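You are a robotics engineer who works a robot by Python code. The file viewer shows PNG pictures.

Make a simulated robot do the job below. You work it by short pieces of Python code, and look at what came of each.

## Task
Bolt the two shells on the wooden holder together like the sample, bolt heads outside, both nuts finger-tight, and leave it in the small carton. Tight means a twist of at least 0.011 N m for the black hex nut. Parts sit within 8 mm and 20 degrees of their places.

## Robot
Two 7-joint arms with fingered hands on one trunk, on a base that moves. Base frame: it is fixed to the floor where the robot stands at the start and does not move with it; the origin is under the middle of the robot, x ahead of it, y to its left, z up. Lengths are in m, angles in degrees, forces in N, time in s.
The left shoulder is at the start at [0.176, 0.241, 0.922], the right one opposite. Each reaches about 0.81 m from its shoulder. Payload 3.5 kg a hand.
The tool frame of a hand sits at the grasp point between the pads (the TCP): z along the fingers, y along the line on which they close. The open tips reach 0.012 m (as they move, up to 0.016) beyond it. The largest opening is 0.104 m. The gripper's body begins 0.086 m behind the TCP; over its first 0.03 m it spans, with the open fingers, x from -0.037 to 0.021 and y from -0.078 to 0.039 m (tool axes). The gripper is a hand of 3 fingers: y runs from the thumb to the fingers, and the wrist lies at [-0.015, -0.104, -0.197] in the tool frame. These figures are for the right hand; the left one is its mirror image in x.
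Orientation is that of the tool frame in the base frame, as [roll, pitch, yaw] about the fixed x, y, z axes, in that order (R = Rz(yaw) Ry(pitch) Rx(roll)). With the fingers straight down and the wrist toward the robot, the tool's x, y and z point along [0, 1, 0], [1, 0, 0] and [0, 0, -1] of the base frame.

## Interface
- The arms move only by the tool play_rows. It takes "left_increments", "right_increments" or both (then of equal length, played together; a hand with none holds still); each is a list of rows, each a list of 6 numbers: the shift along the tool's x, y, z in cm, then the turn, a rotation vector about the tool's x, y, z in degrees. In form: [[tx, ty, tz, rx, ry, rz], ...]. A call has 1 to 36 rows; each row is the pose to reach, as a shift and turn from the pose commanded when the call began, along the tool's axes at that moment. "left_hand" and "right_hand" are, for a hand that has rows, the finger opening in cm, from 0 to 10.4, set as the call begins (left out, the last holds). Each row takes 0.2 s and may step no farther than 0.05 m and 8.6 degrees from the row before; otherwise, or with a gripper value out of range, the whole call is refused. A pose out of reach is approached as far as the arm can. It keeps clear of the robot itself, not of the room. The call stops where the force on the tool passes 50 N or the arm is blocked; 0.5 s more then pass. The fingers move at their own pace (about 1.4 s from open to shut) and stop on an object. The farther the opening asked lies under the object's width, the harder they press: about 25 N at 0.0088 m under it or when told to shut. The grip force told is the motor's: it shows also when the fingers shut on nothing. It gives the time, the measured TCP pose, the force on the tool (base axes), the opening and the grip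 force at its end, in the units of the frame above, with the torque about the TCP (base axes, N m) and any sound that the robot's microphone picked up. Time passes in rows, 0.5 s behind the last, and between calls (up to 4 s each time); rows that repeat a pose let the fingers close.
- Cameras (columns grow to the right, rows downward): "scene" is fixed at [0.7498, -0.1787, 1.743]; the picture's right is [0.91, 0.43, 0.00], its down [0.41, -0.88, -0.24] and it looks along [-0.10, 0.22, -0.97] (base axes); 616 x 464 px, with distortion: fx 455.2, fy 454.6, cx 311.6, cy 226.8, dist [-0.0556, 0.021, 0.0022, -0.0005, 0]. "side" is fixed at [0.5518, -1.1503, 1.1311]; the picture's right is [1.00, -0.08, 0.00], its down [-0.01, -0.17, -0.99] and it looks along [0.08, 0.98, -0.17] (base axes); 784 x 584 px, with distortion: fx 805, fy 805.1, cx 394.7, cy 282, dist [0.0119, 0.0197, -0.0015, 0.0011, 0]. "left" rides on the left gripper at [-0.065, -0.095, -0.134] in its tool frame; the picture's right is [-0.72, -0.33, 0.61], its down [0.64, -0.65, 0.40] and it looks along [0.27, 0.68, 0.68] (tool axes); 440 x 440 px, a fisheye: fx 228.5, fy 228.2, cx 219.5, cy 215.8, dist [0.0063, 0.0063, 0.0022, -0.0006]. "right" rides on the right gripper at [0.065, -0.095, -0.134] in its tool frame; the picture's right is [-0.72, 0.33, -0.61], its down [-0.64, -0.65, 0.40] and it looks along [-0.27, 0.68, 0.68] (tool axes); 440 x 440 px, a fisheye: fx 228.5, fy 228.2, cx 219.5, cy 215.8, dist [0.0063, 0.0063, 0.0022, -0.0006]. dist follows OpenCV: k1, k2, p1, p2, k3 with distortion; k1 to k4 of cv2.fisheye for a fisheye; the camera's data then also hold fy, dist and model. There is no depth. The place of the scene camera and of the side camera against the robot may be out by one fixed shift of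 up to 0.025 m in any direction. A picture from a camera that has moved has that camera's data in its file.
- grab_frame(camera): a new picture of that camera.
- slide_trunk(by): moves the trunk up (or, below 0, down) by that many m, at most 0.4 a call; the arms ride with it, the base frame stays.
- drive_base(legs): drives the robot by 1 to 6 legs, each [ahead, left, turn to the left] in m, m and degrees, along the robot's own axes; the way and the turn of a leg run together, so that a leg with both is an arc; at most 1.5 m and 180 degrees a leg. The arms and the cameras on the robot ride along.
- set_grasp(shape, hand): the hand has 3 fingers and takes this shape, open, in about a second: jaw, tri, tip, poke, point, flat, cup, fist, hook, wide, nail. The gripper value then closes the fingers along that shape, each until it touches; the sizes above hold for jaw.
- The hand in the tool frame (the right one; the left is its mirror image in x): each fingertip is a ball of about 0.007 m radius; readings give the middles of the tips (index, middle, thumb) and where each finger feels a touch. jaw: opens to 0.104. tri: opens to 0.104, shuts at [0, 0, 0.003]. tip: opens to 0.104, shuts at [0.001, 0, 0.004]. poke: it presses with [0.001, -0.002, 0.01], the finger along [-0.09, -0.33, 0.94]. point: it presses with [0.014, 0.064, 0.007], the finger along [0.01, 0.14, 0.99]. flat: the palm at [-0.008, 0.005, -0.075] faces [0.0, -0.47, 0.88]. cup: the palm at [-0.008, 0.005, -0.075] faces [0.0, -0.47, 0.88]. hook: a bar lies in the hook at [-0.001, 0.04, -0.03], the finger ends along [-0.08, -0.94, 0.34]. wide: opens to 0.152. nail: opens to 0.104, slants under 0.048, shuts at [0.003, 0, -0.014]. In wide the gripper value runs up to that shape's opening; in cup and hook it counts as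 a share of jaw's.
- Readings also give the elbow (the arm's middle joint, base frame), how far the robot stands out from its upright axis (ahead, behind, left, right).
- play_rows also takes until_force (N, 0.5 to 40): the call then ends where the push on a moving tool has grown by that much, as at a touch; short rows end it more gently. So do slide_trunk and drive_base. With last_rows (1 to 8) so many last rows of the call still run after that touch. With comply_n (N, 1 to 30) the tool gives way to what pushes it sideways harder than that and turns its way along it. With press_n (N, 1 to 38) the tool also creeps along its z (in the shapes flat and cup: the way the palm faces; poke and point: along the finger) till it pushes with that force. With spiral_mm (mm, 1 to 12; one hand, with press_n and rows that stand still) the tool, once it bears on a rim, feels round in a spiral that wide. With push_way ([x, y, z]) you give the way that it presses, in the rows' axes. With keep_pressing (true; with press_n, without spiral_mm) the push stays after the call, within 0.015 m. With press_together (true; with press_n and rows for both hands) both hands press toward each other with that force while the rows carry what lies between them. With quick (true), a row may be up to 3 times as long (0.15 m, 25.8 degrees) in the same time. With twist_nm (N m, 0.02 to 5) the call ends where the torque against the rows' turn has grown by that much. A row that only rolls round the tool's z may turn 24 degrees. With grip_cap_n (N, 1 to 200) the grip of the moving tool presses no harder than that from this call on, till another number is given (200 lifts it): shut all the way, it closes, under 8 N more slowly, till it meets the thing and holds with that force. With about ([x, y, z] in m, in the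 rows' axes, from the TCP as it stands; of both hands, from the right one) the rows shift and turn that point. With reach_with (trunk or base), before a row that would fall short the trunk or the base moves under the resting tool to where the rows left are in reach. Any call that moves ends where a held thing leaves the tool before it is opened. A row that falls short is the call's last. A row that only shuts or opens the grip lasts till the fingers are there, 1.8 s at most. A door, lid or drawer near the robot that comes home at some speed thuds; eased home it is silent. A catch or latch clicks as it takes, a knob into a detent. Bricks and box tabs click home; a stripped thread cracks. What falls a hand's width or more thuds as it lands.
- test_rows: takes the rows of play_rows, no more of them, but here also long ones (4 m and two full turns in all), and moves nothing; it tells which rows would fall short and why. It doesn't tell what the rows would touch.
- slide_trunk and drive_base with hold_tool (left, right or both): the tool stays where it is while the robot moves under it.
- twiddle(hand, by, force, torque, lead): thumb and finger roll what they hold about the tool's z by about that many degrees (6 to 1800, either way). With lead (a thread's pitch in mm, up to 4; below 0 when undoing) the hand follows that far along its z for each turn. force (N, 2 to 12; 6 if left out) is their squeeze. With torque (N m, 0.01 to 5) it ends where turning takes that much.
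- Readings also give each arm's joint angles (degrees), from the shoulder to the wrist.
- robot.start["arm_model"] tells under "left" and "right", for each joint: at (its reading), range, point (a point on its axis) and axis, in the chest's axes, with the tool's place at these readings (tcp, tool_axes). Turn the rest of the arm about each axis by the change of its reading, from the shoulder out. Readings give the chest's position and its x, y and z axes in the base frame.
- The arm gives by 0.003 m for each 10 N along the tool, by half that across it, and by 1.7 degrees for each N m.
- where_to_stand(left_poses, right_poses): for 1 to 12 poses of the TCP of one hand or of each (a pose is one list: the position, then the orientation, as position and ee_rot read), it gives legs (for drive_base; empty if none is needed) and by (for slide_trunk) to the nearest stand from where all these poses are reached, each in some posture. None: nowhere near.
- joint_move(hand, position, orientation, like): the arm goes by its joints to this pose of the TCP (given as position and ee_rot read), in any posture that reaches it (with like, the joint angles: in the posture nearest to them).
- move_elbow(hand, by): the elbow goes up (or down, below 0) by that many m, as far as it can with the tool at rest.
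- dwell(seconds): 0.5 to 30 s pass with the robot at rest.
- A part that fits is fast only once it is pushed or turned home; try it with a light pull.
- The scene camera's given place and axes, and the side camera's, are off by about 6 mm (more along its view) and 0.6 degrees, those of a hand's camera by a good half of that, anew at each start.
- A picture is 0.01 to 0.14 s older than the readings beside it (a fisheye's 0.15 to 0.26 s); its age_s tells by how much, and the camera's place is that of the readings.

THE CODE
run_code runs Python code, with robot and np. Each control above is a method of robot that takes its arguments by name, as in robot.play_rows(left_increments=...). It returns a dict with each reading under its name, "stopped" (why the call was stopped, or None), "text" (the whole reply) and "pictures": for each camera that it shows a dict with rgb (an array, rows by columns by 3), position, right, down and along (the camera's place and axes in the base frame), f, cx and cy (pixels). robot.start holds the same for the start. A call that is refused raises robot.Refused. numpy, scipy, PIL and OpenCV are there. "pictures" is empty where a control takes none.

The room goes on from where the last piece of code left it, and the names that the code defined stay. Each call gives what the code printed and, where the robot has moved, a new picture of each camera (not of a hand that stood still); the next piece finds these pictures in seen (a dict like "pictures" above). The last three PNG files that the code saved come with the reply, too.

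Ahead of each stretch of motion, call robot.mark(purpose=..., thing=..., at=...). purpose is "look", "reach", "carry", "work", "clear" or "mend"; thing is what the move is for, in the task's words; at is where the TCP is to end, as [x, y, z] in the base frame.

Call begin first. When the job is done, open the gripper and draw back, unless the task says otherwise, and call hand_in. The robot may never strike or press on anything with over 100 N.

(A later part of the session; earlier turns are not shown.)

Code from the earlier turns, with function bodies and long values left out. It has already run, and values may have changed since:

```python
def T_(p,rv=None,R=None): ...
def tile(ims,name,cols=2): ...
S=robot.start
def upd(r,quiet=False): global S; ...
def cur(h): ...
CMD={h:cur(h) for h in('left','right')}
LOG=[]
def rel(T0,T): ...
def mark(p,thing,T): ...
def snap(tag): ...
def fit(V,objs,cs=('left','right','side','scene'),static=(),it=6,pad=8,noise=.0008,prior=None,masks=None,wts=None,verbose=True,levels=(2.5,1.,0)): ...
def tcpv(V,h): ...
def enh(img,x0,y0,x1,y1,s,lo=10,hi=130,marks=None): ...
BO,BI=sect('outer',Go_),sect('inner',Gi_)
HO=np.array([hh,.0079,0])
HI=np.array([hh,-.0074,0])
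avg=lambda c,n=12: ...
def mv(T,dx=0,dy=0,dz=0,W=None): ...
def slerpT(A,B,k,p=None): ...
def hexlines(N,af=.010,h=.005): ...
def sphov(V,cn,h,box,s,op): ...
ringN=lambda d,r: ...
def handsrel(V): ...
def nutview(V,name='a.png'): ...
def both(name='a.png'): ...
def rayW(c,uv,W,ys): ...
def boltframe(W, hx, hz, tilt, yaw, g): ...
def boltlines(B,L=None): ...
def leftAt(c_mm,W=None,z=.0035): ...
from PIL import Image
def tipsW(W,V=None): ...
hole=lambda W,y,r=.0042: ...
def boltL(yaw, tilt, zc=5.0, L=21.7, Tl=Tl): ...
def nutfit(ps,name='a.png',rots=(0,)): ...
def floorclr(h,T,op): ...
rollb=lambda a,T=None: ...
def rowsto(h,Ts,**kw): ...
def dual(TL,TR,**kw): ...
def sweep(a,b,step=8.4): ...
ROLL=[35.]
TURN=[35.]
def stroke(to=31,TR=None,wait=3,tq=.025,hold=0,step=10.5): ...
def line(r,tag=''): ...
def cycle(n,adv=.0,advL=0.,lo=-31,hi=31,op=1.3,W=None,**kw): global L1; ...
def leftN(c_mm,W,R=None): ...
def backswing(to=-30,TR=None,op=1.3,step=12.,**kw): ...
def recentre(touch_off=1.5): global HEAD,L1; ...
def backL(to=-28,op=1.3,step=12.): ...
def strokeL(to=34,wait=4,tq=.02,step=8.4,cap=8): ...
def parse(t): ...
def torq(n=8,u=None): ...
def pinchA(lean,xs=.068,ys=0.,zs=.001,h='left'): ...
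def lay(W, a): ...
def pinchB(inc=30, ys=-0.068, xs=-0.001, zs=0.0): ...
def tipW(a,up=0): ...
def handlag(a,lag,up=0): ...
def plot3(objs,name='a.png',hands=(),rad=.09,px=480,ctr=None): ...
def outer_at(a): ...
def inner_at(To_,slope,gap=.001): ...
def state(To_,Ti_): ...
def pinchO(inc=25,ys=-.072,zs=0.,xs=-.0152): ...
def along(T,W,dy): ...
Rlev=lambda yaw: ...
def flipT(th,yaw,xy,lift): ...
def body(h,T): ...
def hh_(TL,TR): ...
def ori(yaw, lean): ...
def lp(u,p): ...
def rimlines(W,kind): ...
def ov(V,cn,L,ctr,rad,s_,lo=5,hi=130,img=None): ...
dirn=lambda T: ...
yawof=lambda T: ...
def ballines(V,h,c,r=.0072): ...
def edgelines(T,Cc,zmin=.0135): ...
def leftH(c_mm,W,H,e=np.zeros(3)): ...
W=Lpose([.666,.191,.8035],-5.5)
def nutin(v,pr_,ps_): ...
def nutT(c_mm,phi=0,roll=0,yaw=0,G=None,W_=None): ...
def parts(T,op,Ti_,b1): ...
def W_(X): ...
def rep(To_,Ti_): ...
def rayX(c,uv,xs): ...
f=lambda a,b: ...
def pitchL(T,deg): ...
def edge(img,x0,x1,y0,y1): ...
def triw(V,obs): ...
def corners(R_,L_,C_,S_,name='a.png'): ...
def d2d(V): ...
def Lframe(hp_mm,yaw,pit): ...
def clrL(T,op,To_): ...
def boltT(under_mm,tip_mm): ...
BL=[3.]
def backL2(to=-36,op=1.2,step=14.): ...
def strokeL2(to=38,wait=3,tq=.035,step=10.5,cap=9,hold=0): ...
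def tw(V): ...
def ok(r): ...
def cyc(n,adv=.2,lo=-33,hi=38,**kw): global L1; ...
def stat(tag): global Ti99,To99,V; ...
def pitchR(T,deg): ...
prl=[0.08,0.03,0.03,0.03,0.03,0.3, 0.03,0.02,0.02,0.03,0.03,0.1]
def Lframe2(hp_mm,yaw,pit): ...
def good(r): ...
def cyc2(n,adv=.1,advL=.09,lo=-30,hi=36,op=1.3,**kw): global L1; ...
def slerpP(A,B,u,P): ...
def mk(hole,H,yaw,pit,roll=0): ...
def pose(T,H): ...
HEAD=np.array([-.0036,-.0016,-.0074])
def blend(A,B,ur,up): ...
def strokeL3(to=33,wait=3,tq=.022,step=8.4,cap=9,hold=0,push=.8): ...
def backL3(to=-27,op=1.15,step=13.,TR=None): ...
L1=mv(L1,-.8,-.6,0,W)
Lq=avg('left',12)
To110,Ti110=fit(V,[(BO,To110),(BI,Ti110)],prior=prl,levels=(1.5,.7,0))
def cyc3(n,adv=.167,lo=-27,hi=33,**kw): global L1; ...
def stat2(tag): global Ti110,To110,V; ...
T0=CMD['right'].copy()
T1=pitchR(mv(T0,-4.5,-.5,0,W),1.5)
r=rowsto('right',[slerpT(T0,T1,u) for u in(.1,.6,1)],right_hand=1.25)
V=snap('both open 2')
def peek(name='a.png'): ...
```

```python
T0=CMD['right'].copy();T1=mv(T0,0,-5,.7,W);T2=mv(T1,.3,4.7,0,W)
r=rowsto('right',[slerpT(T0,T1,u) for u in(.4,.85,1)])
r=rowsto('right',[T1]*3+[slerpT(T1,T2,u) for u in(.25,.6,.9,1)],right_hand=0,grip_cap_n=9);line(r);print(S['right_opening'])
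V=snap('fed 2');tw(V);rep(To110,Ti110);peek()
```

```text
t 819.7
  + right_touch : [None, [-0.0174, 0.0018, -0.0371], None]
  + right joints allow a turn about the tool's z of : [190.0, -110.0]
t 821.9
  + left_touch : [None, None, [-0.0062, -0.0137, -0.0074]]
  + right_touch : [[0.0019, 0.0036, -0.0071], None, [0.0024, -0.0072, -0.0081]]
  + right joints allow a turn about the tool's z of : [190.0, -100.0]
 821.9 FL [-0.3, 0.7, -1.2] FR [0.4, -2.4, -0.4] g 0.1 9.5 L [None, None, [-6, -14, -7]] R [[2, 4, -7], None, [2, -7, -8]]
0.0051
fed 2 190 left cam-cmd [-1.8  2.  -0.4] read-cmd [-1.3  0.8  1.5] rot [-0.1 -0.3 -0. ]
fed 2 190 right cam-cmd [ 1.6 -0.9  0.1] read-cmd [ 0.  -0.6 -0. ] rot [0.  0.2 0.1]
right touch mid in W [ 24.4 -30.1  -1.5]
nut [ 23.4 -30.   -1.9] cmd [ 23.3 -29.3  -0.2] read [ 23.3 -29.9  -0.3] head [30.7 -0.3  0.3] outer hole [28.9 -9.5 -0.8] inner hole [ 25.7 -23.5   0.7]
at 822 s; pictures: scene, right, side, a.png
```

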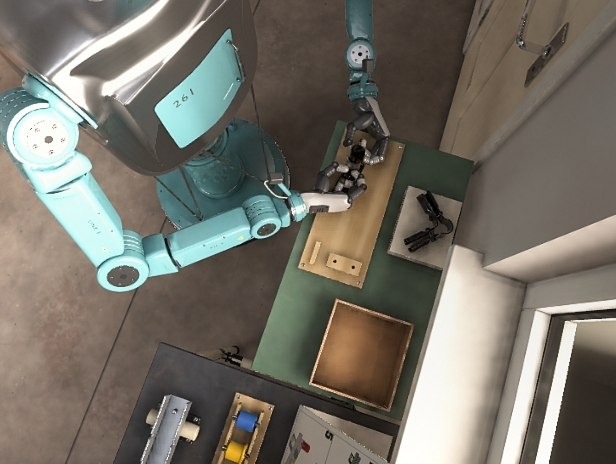

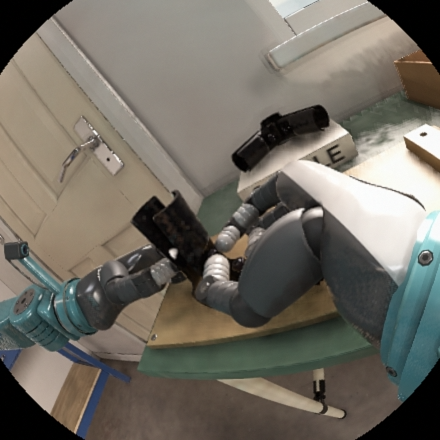

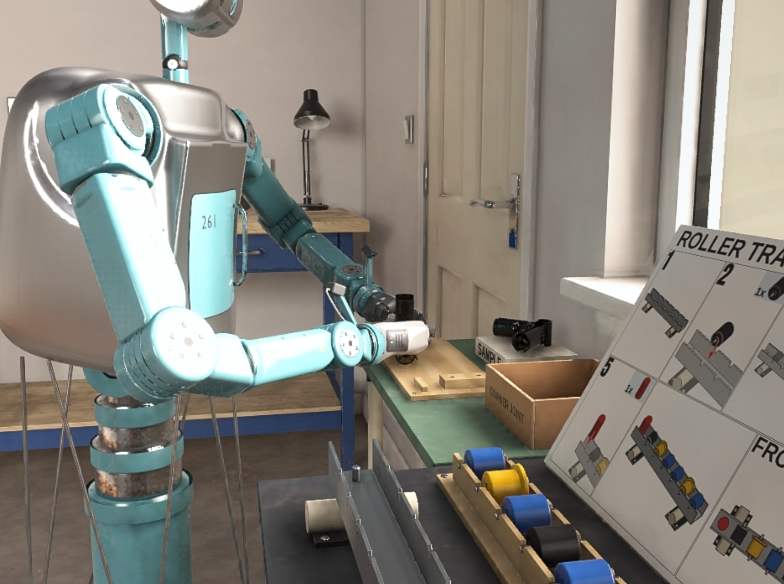

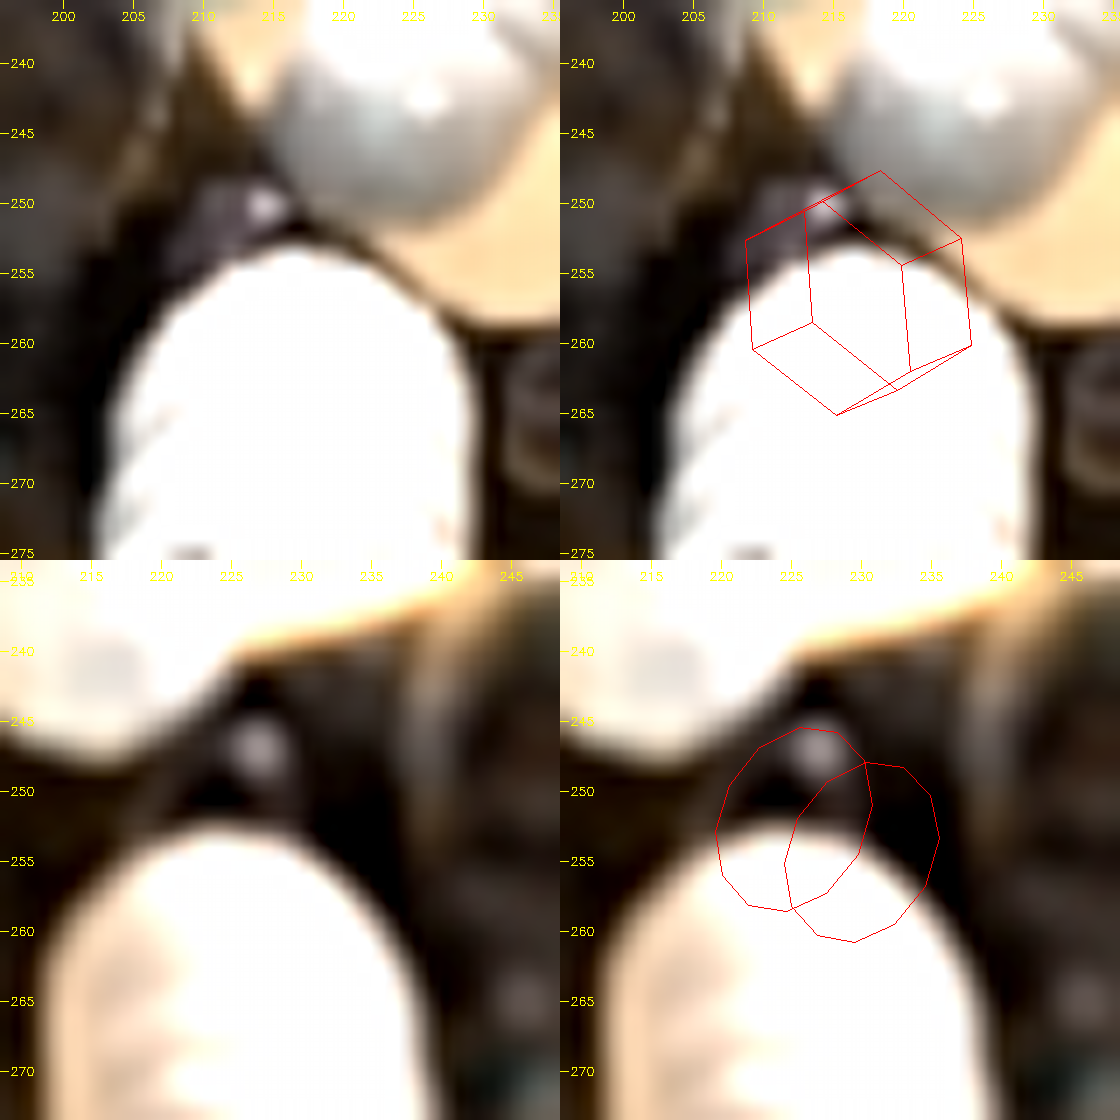

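```python
L1=mv(L1,0,2.2,0,W)
mark('work','screw bolt 2 into its nut',rollb(33))
r=strokeL3(push=0,wait=4)
if good(r):r=cyc3(1,push=0)
stat2('t5');peek()
```

```text
fwd 33 825.1 FL [-0.5, 2.0, -0.2] FR [0.4, -1.9, 0.2] g 8.7 8.9 L [[-5, 3, -7], None, [-4, -7, -9]] R [[2, 5, -6], None, [2, -7, -8]]
    openings 0.0031 0.0052 turn 239
back 827.7 FL [-0.3, 0.4, 0.1] FR [0.5, -0.7, -0.2] g 0.1 9.5 L None R [[3, 4, -7], None, [2, -7, -8]]
fwd 33 831.4 FL [-0.3, 1.3, 1.3] FR [-0.8, -2.5, -1.1] g 9.3 8.7 L [[-4, 3, -7], None, [-4, -6, -8]] R [[4, 5, -8], None, [3, -8, -8]]
    openings 0.0039 0.0055 turn 299
t5 191 left cam-cmd [-0.7  2.   0.3] read-cmd [0.1 0.1 0.8] rot [-0.3 -0.1 -0.1]
t5 191 right cam-cmd [ 1.3 -1.1 -0.1] read-cmd [-0.1 -0.7 -0.2] rot [0.  0.2 0.1]
left touch mid in W [30.7  1.9 -0.6]
right touch mid in W [ 25.1 -30.2  -1.4]
touch distance [ 3.8 -2.7 32.3]
fit 295.9 moved [ 0.7  1.9 -0.6 -0.7 -2.2 -0.3 -0.9 -6.6  3.4  7.6  7.7  2.3] cam offs [ 0.1  0.1  0.  -0.1  0.1 -0.3]
([29.7, -7.7, -0.9], 'yaw -0.7 pitch 0.8 lean 2.2') ([24.0, -29.5, 6.2], 'yaw 5.2 pitch 0.2 lean -10.2')
nut [ 22.9 -30.1  -1.6] cmd [ 23.3 -29.3  -0.2] read [ 23.1 -30.   -0.2] head [30.2  2.  -0.9] outer hole [29.7 -7.7 -0.9] inner hole [ 24.  -29.5   6.2]
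at 831 s; pictures: scene, left, side, a.png
```

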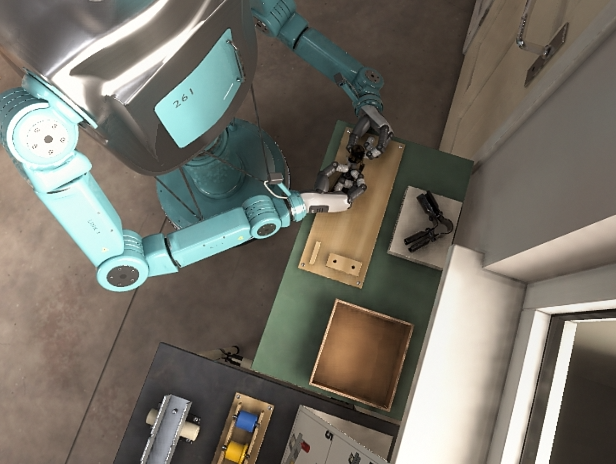

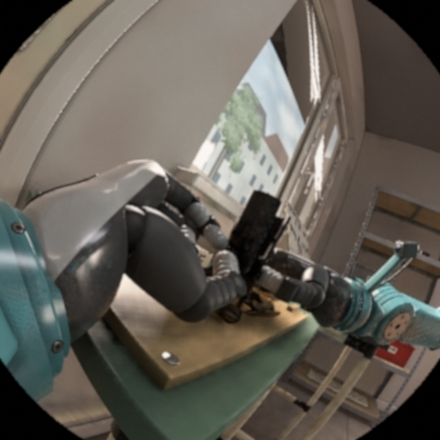

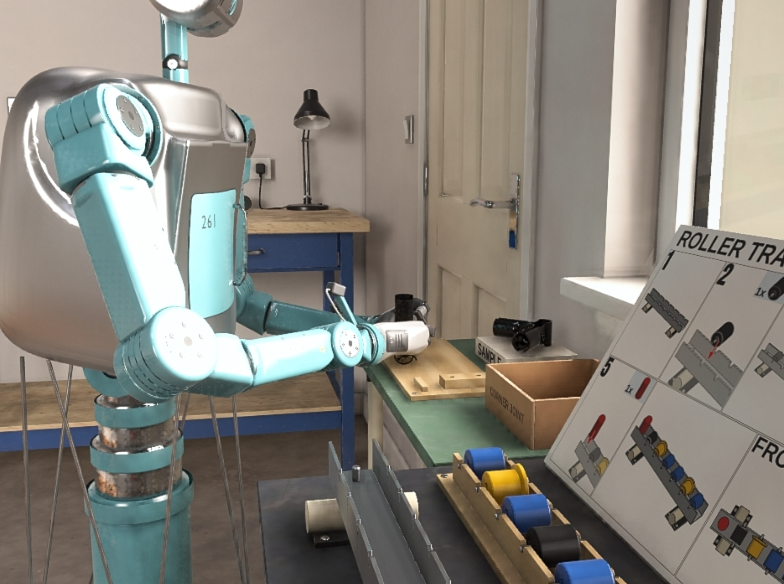

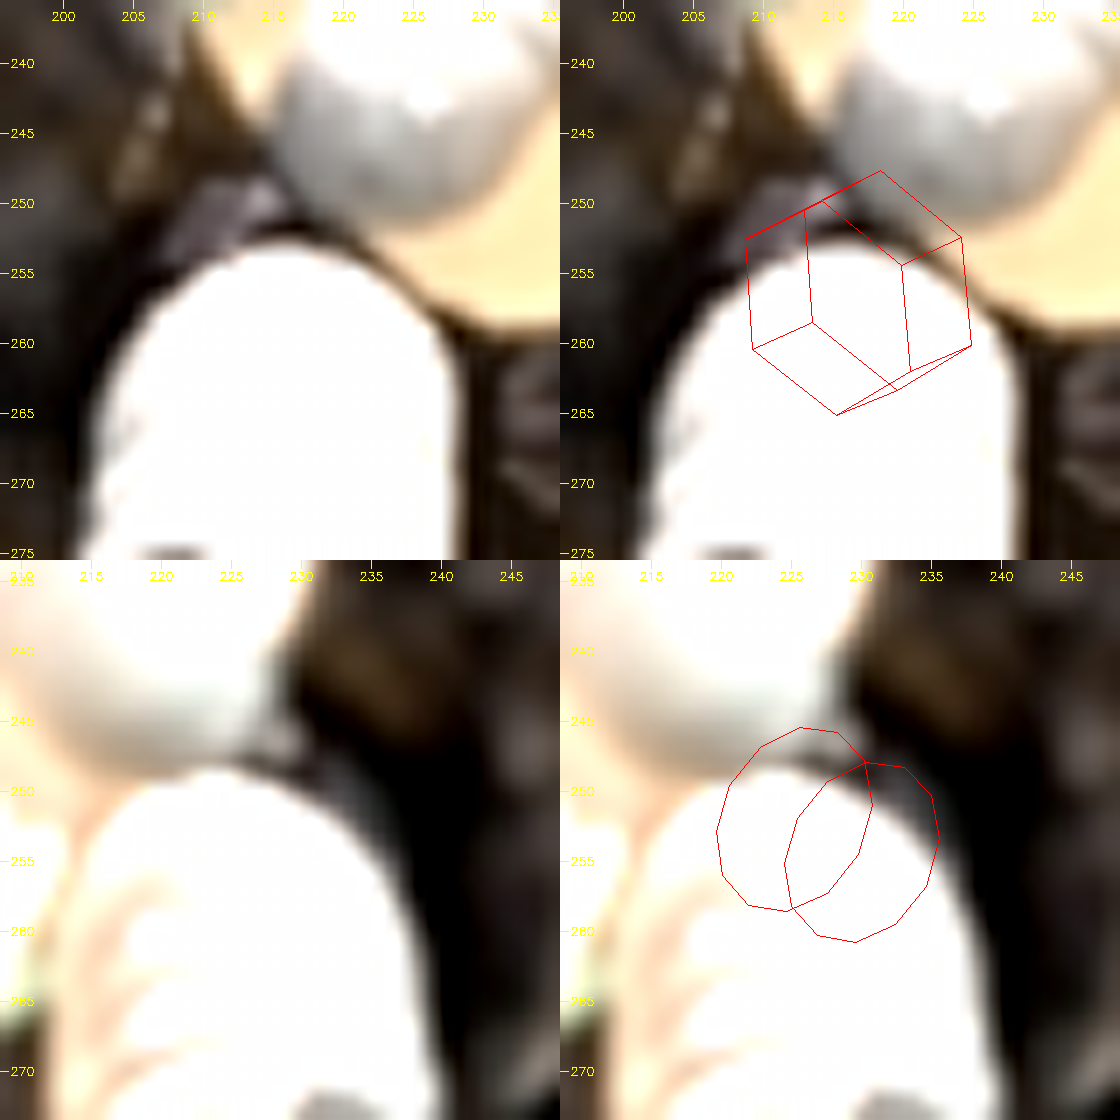

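```python
Ti110=mk([26,-24,-1.5],HI,0,6)
r=cyc3(6,adv=.18,lo=-30,hi=36,push=0);stat2('t11');peek()
```

```text
back 834.2 FL [-0.9, 1.8, -0.9] FR [-0.4, -0.6, -0.5] g 0.1 9.6 L [None, None, [-6, -11, -8]] R [[3, 4, -8], None, [3, -6, -8]]
fwd 36 838.2 FL [-0.1, 0.8, 0.6] FR [-0.1, -0.4, 0.5] g 10.0 8.6 L [[-6, 4, -7], None, [-5, -8, -7]] R [[3, 4, -8], None, [3, -7, -7]]
    openings 0.0025 0.0049 turn 365
stopped in row 12 (left hand): the torque grew by the amount asked; the commanded pose is now the measured one
t11 192 left cam-cmd [0.4 0.3 0.3] read-cmd [0. 0. 0.] rot [-0.   0.  -0.1]
t11 192 right cam-cmd [ 1.1 -1.1  0.2] read-cmd [-0.3 -0.7  0.1] rot [0.1 0.2 0.1]
left touch mid in W [31.7  1.1  0.3]
right touch mid in W [ 25.3 -29.7  -1.3]
touch distance [ 4.6 -2.6 31.1]
fit 204.6 moved [-0.1  0.4  1.1  0.5  1.4  0.3 -1.7  1.1 -0.2  5.1  0.4 -3.5] cam offs [ 0.  -0.1  0.1 -0.4  0.2 -0.5]
([29.4, -7.2, -0.1], 'yaw -0.1 pitch 0.4 lean 0.5') ([25.5, -23.4, -0.1], 'yaw 5.8 pitch 10.0 lean -0.7')
nut [ 22.9 -30.1  -1. ] cmd [ 23.3 -29.3  -0.2] read [ 23.4 -30.   -0. ] head [30.4  1.3 -0.9] outer hole [29.4 -7.2 -0.1] inner hole [ 25.5 -23.4  -0.1]
at 838 s; pictures: scene, side, a.png
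```

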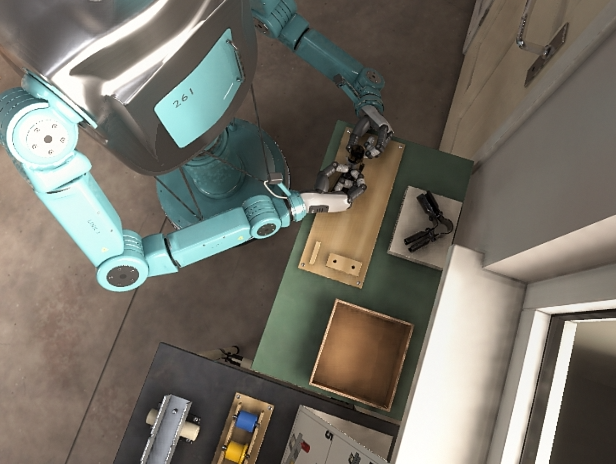

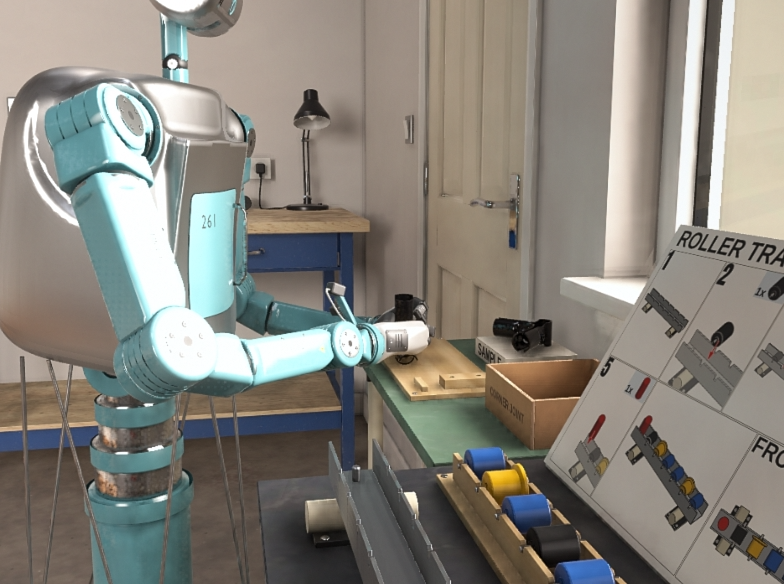

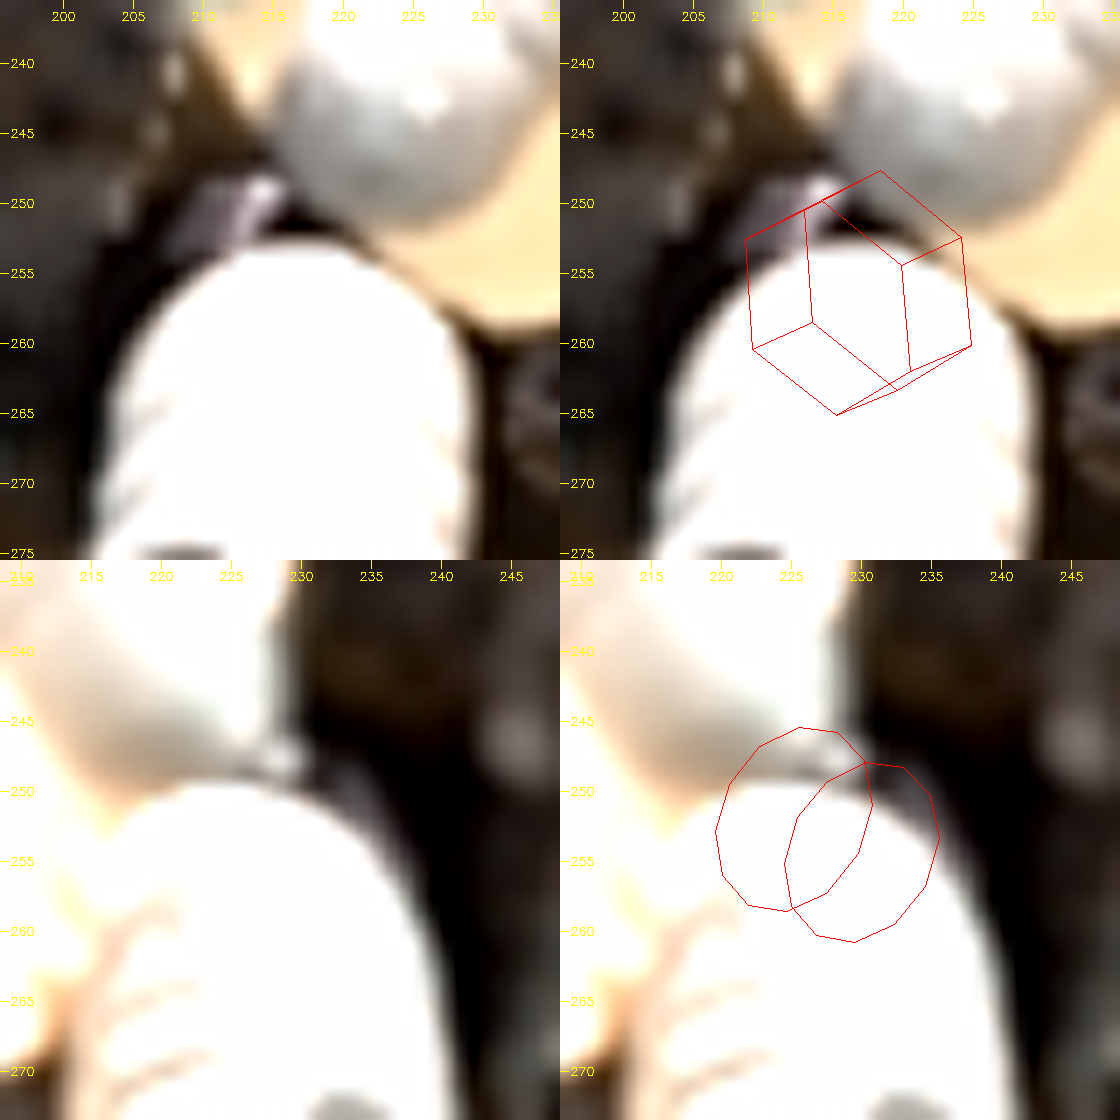

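```python
L1=mv(L1,0,-.3,0,W)
def good(r):
    if r['stopped']:return False
    tl=r.get('left_touch');tr=r.get('right_touch')
    if not tl or tl[0] is None or tl[2] is None or S['left_opening']<.0017:print('left lost');return False
    if not tr or tr[0] is None or tr[2] is None or S['right_opening']<.003:print('right lost');return False
    if (tr[0][2]+tr[2][2])/2<-.0102:print('right deep');return False
    return True
r=cyc3(6,adv=.18,lo=-29,hi=35,push=0,tq=.04);stat2('t12');peek()
```

```text
back 840.8 FL [-0.4, 0.2, 0.3] FR [0.2, -0.5, 0.6] g 0.0 9.4 L [None, None, [-4, -12, -8]] R [[4, 4, -8], None, [1, -8, -8]]
fwd 35 844.2 FL [0.2, 2.1, 2.4] FR [0.1, -2.1, 0.0] g 8.2 9.0 L [[-4, 3, -9], None, [-3, -8, -9]] R [[3, 4, -8], None, [3, -8, -8]]
    openings 0.0038 0.0049 turn 429
back 846.8 FL [0.5, 1.3, -0.4] FR [0.2, -1.1, -0.6] g 0.0 8.8 L [None, None, [-7, -13, -8]] R [[3, 3, -7], None, [4, -9, -8]]
fwd 35 850.0 FL [-1.3, 2.6, 1.8] FR [1.1, -2.2, -0.2] g 9.4 9.5 L [[-5, 4, -9], None, [-4, -6, -8]] R [[3, 4, -6], None, [4, -7, -8]]
    openings 0.0044 0.0047 turn 493
back 852.6 FL [-1.1, 1.2, -0.3] FR [0.9, -1.7, -0.5] g 0.0 8.8 L [None, None, [-6, -9, -9]] R [[3, 4, -7], None, [4, -7, -8]]
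fwd 35 856.3 FL [-0.2, 1.6, 0.5] FR [-0.4, -3.1, 0.1] g 8.7 9.2 L [[-5, 4, -8], None, [-4, -7, -8]] R [[3, 4, -7], None, [4, -7, -7]]
    openings 0.0037 0.0047 turn 557
back 858.8 FL [0.1, 0.1, -0.5] FR [0.1, -0.1, -0.1] g 0.1 9.1 L [None, None, [-7, -14, -7]] R [[3, 4, -7], None, [4, -7, -8]]
fwd 35 862.3 FL [0.9, 2.9, 0.5] FR [-1.1, -2.1, 0.2] g 8.9 8.9 L [[-4, 3, -7], None, [-5, -6, -8]] R [[2, 5, -8], None, [3, -9, -8]]
    openings 0.0041 0.005 turn 621
back 864.9 FL [0.2, 0.5, -0.9] FR [0.9, 0.4, 0.0] g 0.1 8.9 L [None, None, [-7, -12, -8]] R [[2, 4, -7], None, [5, -6, -7]]
fwd 35 868.4 FL [-0.1, 2.9, 0.4] FR [-0.4, -1.9, 0.3] g 9.4 9.2 L [[-6, 4, -8], None, [-5, -6, -8]] R [[2, 4, -7], None, [5, -6, -8]]
    openings 0.0036 0.0043 turn 685
back 870.9 FL [0.9, 0.1, 0.1] FR [0.2, -1.1, 0.0] g 0.2 8.8 L [None, None, [-8, -15, -8]] R [[4, 3, -8], None, [4, -7, -8]]
fwd 35 874.2 FL [-1.7, 1.3, -0.5] FR [0.3, -1.8, 0.4] g 9.2 9.2 L [[-4, 3, -8], None, [-3, -5, -8]] R [[2, 3, -8], None, [2, -7, -8]]
    openings 0.005 0.0039 turn 749
t12 193 left cam-cmd [-0.8  0.7 -0.9] read-cmd [-0.6  0.1 -0.7] rot [-0.5 -0.3  0.1]
t12 193 right cam-cmd [ 0.6 -1.4  0.5] read-cmd [-0.9 -2.9  0.3] rot [-0.   0.2  0.1]
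left touch mid in W [29.2 -0.5 -1.2]
right touch mid in W [ 25.  -31.1  -0. ]
touch distance [ 1.7 -3.8 30.6]
fit 244.8 moved [-0.5 -0.2  1.1 -4.8 -0.2 -0.4  0.4  0.6  2.2 -5.4 -0.4 -0.6] cam offs [ 1.2  0.3  1.1 -0.9 -0.  -1.3]
([29.1, -7.5, -0.9], 'yaw -5.5 pitch 0.8 lean 0.8') ([26.1, -23.1, 0.4], 'yaw -0.3 pitch 10.6 lean -0.2')
nut [ 22.5 -30.8  -0.1] cmd [ 23.3 -29.3  -0.2] read [ 23.6 -32.3   0.4] head [30.  -0.6 -1.9] outer hole [29.1 -7.5 -0.9] inner hole [ 26.1 -23.1   0.4]
at 874 s; pictures: scene, side, a.png
```

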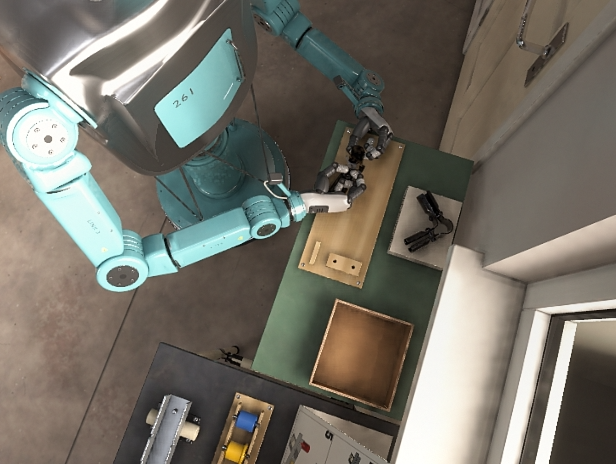

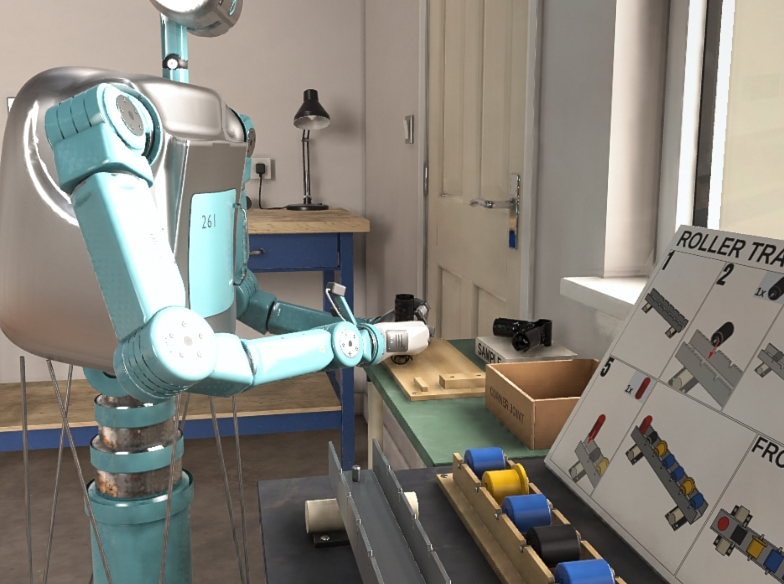

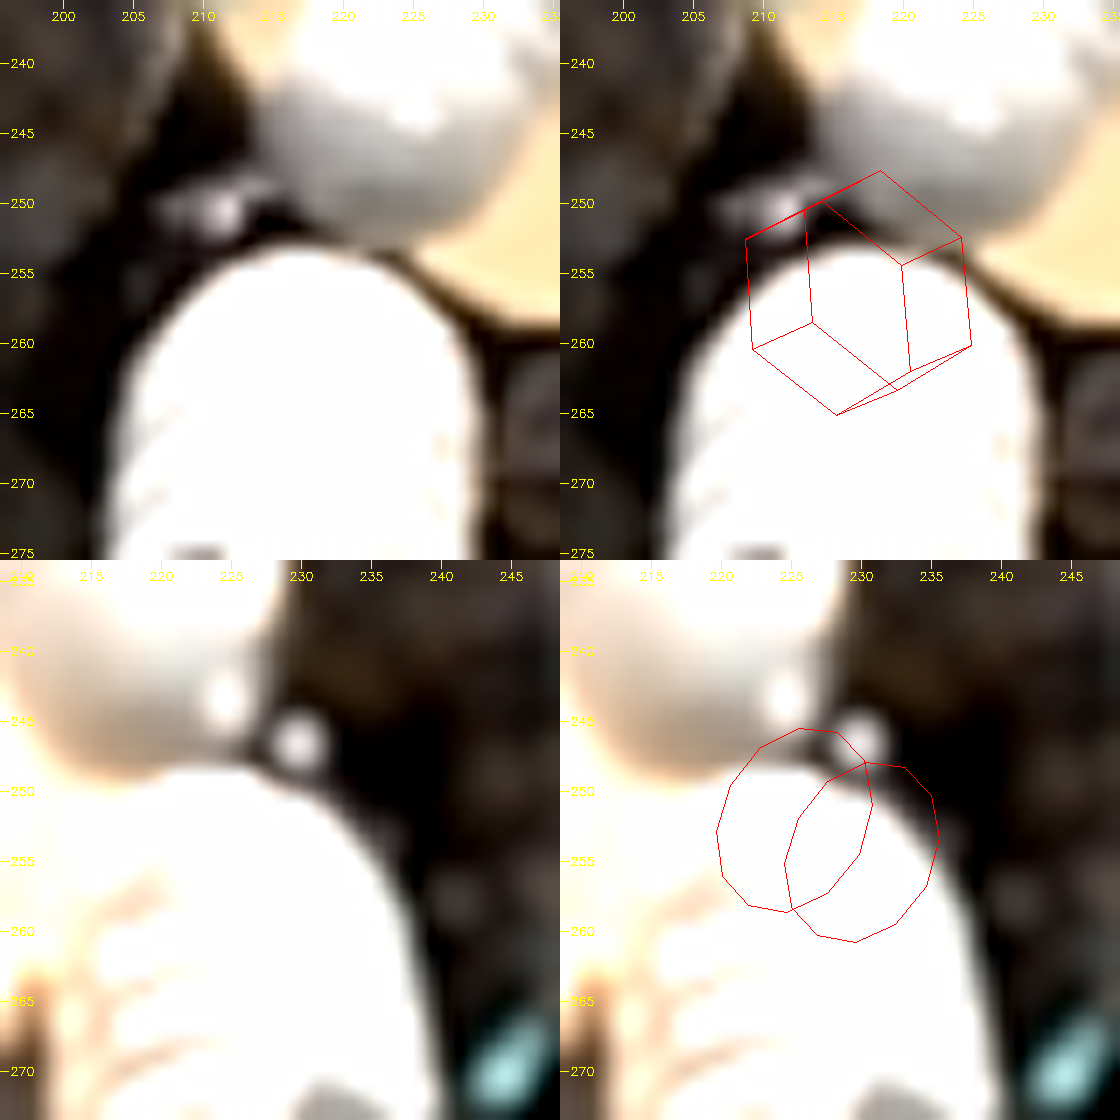

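```python
L1=mv(L1,.3,.4,1.3,W)
r=cyc3(8,adv=.18,lo=-29,hi=35,push=0,tq=.04);stat2('t20');peek()
```

```text
back 876.7 FL [-0.5, 0.9, -0.2] FR [-0.5, -0.3, -0.5] g 0.1 9.1 L [None, None, [-8, -13, -8]] R [[3, 3, -7], None, [2, -7, -7]]
right weak 0.0023
t20 194 left cam-cmd [-0.   1.9  0.5] read-cmd [-1.1 -0.3 -0.1] rot [ 0.4 -0.3 -0.3]
t20 194 right cam-cmd [ 0.4  0.6 -0.3] read-cmd [-0.6  0.3  0.4] rot [0.1 0.3 0.2]
right touch mid in W [ 24.1 -27.8   0. ]
no touch
fit 219.0 moved [ 0.7  1.9 -0.   0.1  3.2  0.  -0.3  2.4 -0.1 -0.9  0.9 -0.5] cam offs [ 0.3  0.   0.2 -0.8  0.1 -0.8]
([29.8, -5.7, -2.1], 'yaw -5.5 pitch 1.1 lean -2.8') ([26.4, -20.8, -0.1], 'yaw -1.3 pitch 11.2 lean -1.2')
nut [ 22.1 -28.7   0.2] cmd [ 23.3 -29.3  -0.2] read [ 23.7 -29.    0.4] head [32.1  0.5 -0.6] outer hole [29.8 -5.7 -2.1] inner hole [ 26.4 -20.8  -0.1]
at 877 s; pictures: scene, left, side, a.png
```

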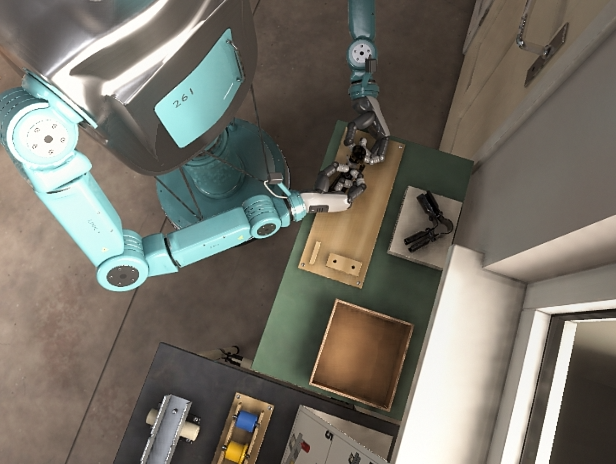

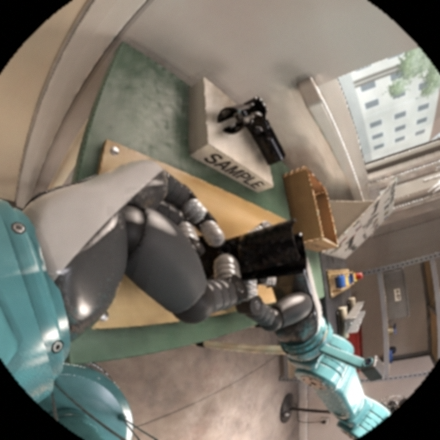

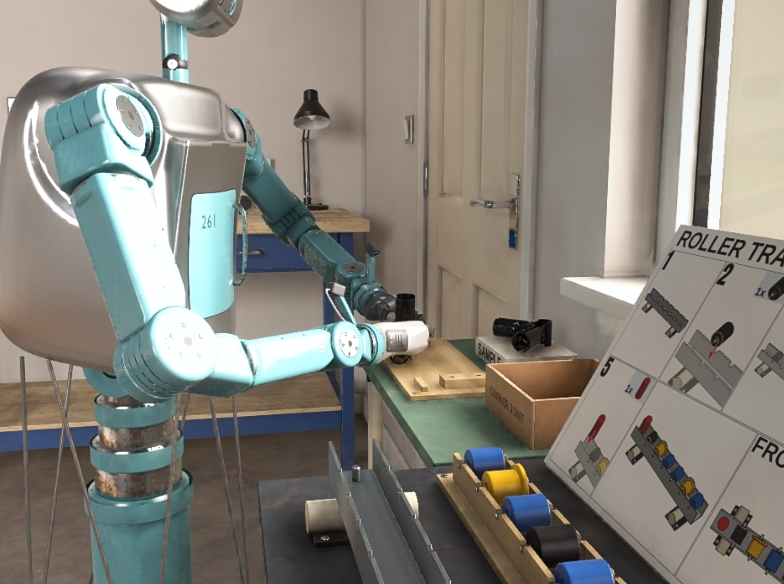

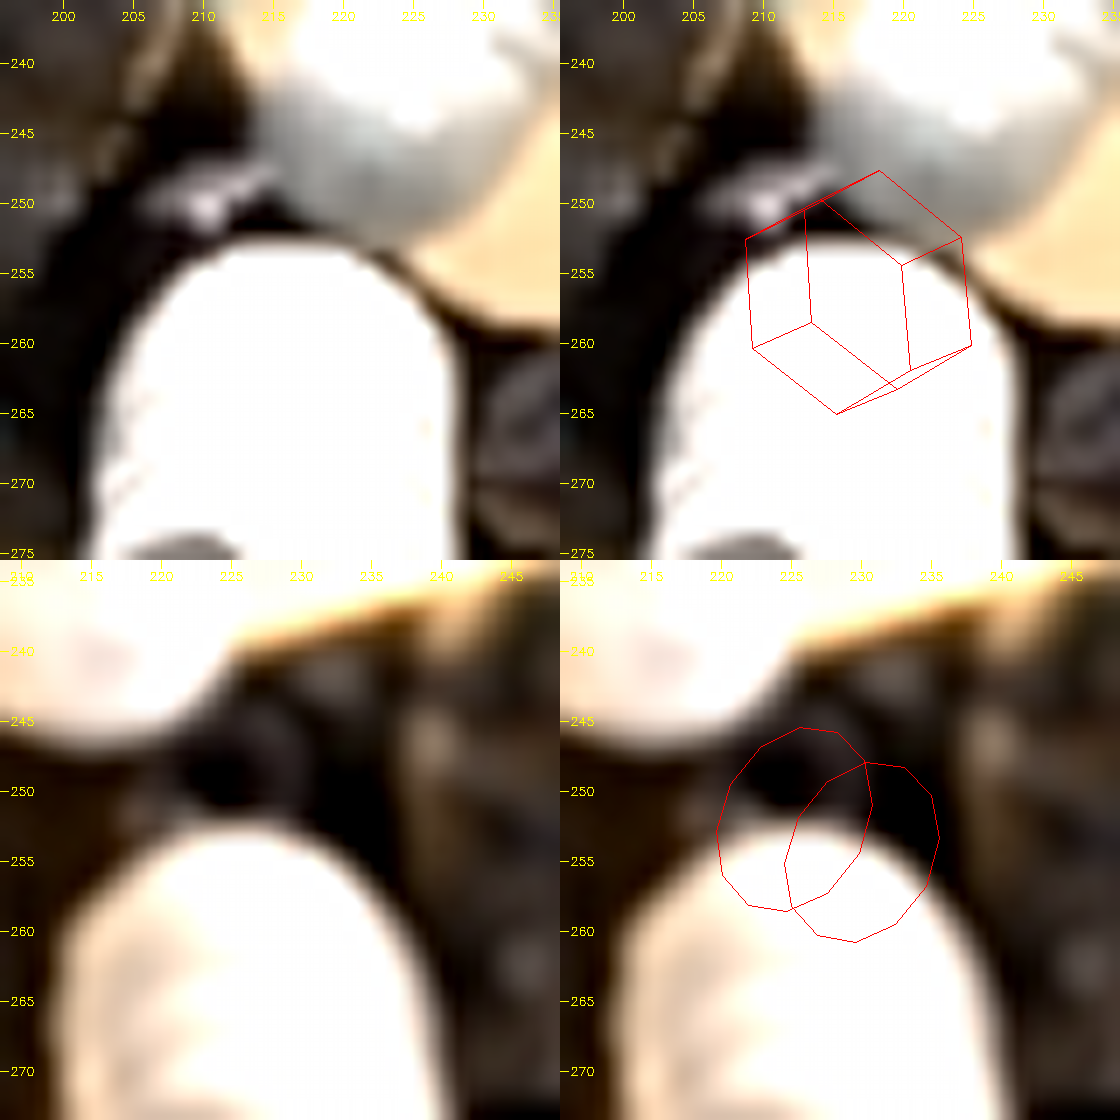

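```python
def strokeB(to=35,wait=4,tq=.04,step=8.4,cap=9,hold=0):
    a0=ROLL[0];A=sweep(a0,to,step)
    TL=[mv(rollb(a0),BL[0],0,0,W)]*wait+[mv(rollb(a),BL[0]*max(0,1-(k+1)/3),0,0,W) for k,a in enumerate(A+[to]*hold)]
    r=dual(TL,[CMD['right']]*len(TL),left_hand=0,right_hand=0,grip_cap_n=cap,twist_nm=tq,quick=step>8.5)
    if r['stopped']:CMD['right']=cur('right')
    ROLL[0]=to if not r['stopped'] else rel(L1,CMD['left'])[5];TURN[0]+=ROLL[0]-a0;line(r,'fwdB %.0f'%ROLL[0])
    print('    openings',S['left_opening'],S['right_opening'],'turn',round(TURN[0]));return r
def cyc3(n,adv=.167,lo=-27,hi=33,**kw):
    global L1
    for k in range(n):
        L1=mv(L1,0,-adv,0,W)
        r=backL3(lo)
        tr=r.get('right_touch')
        if r['stopped'] or not tr or tr[0] is None or tr[2] is None or S['right_opening']<.002:print('right weak',S['right_opening']);return r
        r=strokeL3(hi,**kw)
        if not good(r):break
    return r
def good(r):
    if r['stopped']:return False
    tl=r.get('left_touch');tr=r.get('right_touch')
    if not tl or tl[0] is None or tl[2] is None or S['left_opening']<.0017:print('left lost');return False
    if not tr or tr[0] is None or tr[2] is None or S['right_opening']<.002:print('right lost');return False
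    if (tr[0][2]+tr[2][2])/2<-.0102:print('right deep');return False
    return True
T0=CMD['right'].copy();T1=mv(T0,0,1.3,0,W)
r=rowsto('right',[T0,T1],right_hand=1.0);line(r)
L1=mv(L1,0,.6,0,W)
r=strokeB()
if good(r):r=cyc3(4,adv=.18,lo=-29,hi=35,push=0,tq=.04)
stat2('t17');peek()
```

```text
t 878.1
  + left_touch : [None, None, [-0.008, -0.0134, -0.0074]]
  + right joints allow a turn about the tool's z of : [190.0, -100.0]
 878.1 FL [-0.4, 0.3, -0.5] FR [-0.2, -0.4, 0.2] g 0.1 0.0 L [None, None, [-8, -13, -7]] R None
fwdB 35 881.7 FL [0.0, 2.2, 0.5] FR [-0.1, -2.4, 0.6] g 9.6 8.9 L [[-4, 4, -8], None, [-3, -6, -8]] R [[1, 3, -8], None, [1, -8, -8]]
    openings 0.0047 0.005 turn 813
back 884.4 FL [0.0, 0.6, -0.1] FR [0.8, -0.4, 0.2] g 0.1 8.6 L [None, None, [-7, -14, -8]] R [[1, 3, -8], None, [1, -8, -8]]
fwd 35 887.6 FL [-0.2, 1.9, -1.1] FR [0.1, -1.2, 1.2] g 8.9 9.0 L [[-4, 4, -7], None, [-4, -6, -8]] R [[1, 4, -8], None, [1, -7, -8]]
    openings 0.0037 0.0054 turn 877
back 890.1 FL [-0.1, 0.9, -0.5] FR [0.3, -0.8, -1.1] g 0.1 9.3 L [None, None, [-8, -13, -8]] R [[1, 3, -8], None, [0, -7, -8]]
fwd 35 893.3 FL [0.0, 2.5, 0.0] FR [0.5, -1.7, 0.6] g 9.1 9.3 L [[-3, 4, -8], None, [-3, -6, -8]] R [[1, 2, -8], None, [2, -8, -8]]
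    openings 0.0047 0.0054 turn 941
back 895.9 FL [0.7, 0.9, -0.3] FR [-0.4, -0.2, 0.1] g 0.1 8.9 L [None, None, [-8, -12, -7]] R [[1, 3, -8], None, [1, -6, -8]]
fwd 35 899.2 FL [-0.5, 2.3, -0.7] FR [0.7, -2.4, 0.3] g 9.6 9.2 L [[-3, 5, -8], None, [-2, -7, -8]] R [[1, 3, -8], None, [2, -6, -8]]
    openings 0.0045 0.0054 turn 1005
back 901.9 FL [0.2, 1.0, -0.5] FR [-0.2, -0.6, -0.1] g 0.1 8.9 L [None, None, [-8, -14, -9]] R [[1, 4, -9], None, [1, -6, -8]]
fwd 35 905.0 FL [0.3, 2.0, 0.0] FR [-0.9, -1.7, -0.2] g 9.4 9.5 L [[-4, 4, -8], None, [-2, -7, -8]] R [[1, 2, -8], None, [2, -7, -8]]
    openings 0.0045 0.0051 turn 1069
t17 195 left cam-cmd [-0.1  0.8  0.6] read-cmd [-1.6  0.1  1.1] rot [-0.4 -0.4 -0.3]
t17 195 right cam-cmd [ 0.5 -0.8 -0.2] read-cmd [ 0.2 -3.1 -1.1] rot [0.1 0.3 0.2]
left touch mid in W [30.2 -0.3 -1.1]
right touch mid in W [ 23.3 -29.4   0.2]
touch distance [ 4.  -5.4 29.2]
fit 212.1 moved [-0.  -2.4 -1.3  3.5 -4.8  0.1  0.9 -0.7  1.5  0.6 -0.5  0.8] cam offs [-0.  -0.   0.  -0.4  0.3 -0.3]
([29.6, -8.0, -0.2], 'yaw -1.4 pitch 0.7 lean 2.6') ([27.0, -21.6, 1.7], 'yaw -0.6 pitch 10.3 lean -0.6')
nut [ 22.7 -28.6  -0.4] cmd [ 23.3 -28.   -0.2] read [ 22.2 -31.1  -0.7] head [30.7 -0.7 -0.2] outer hole [29.6 -8.  -0.2] inner hole [ 27.  -21.6   1.7]
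at 905 s; pictures: scene, left, side, a.png
```

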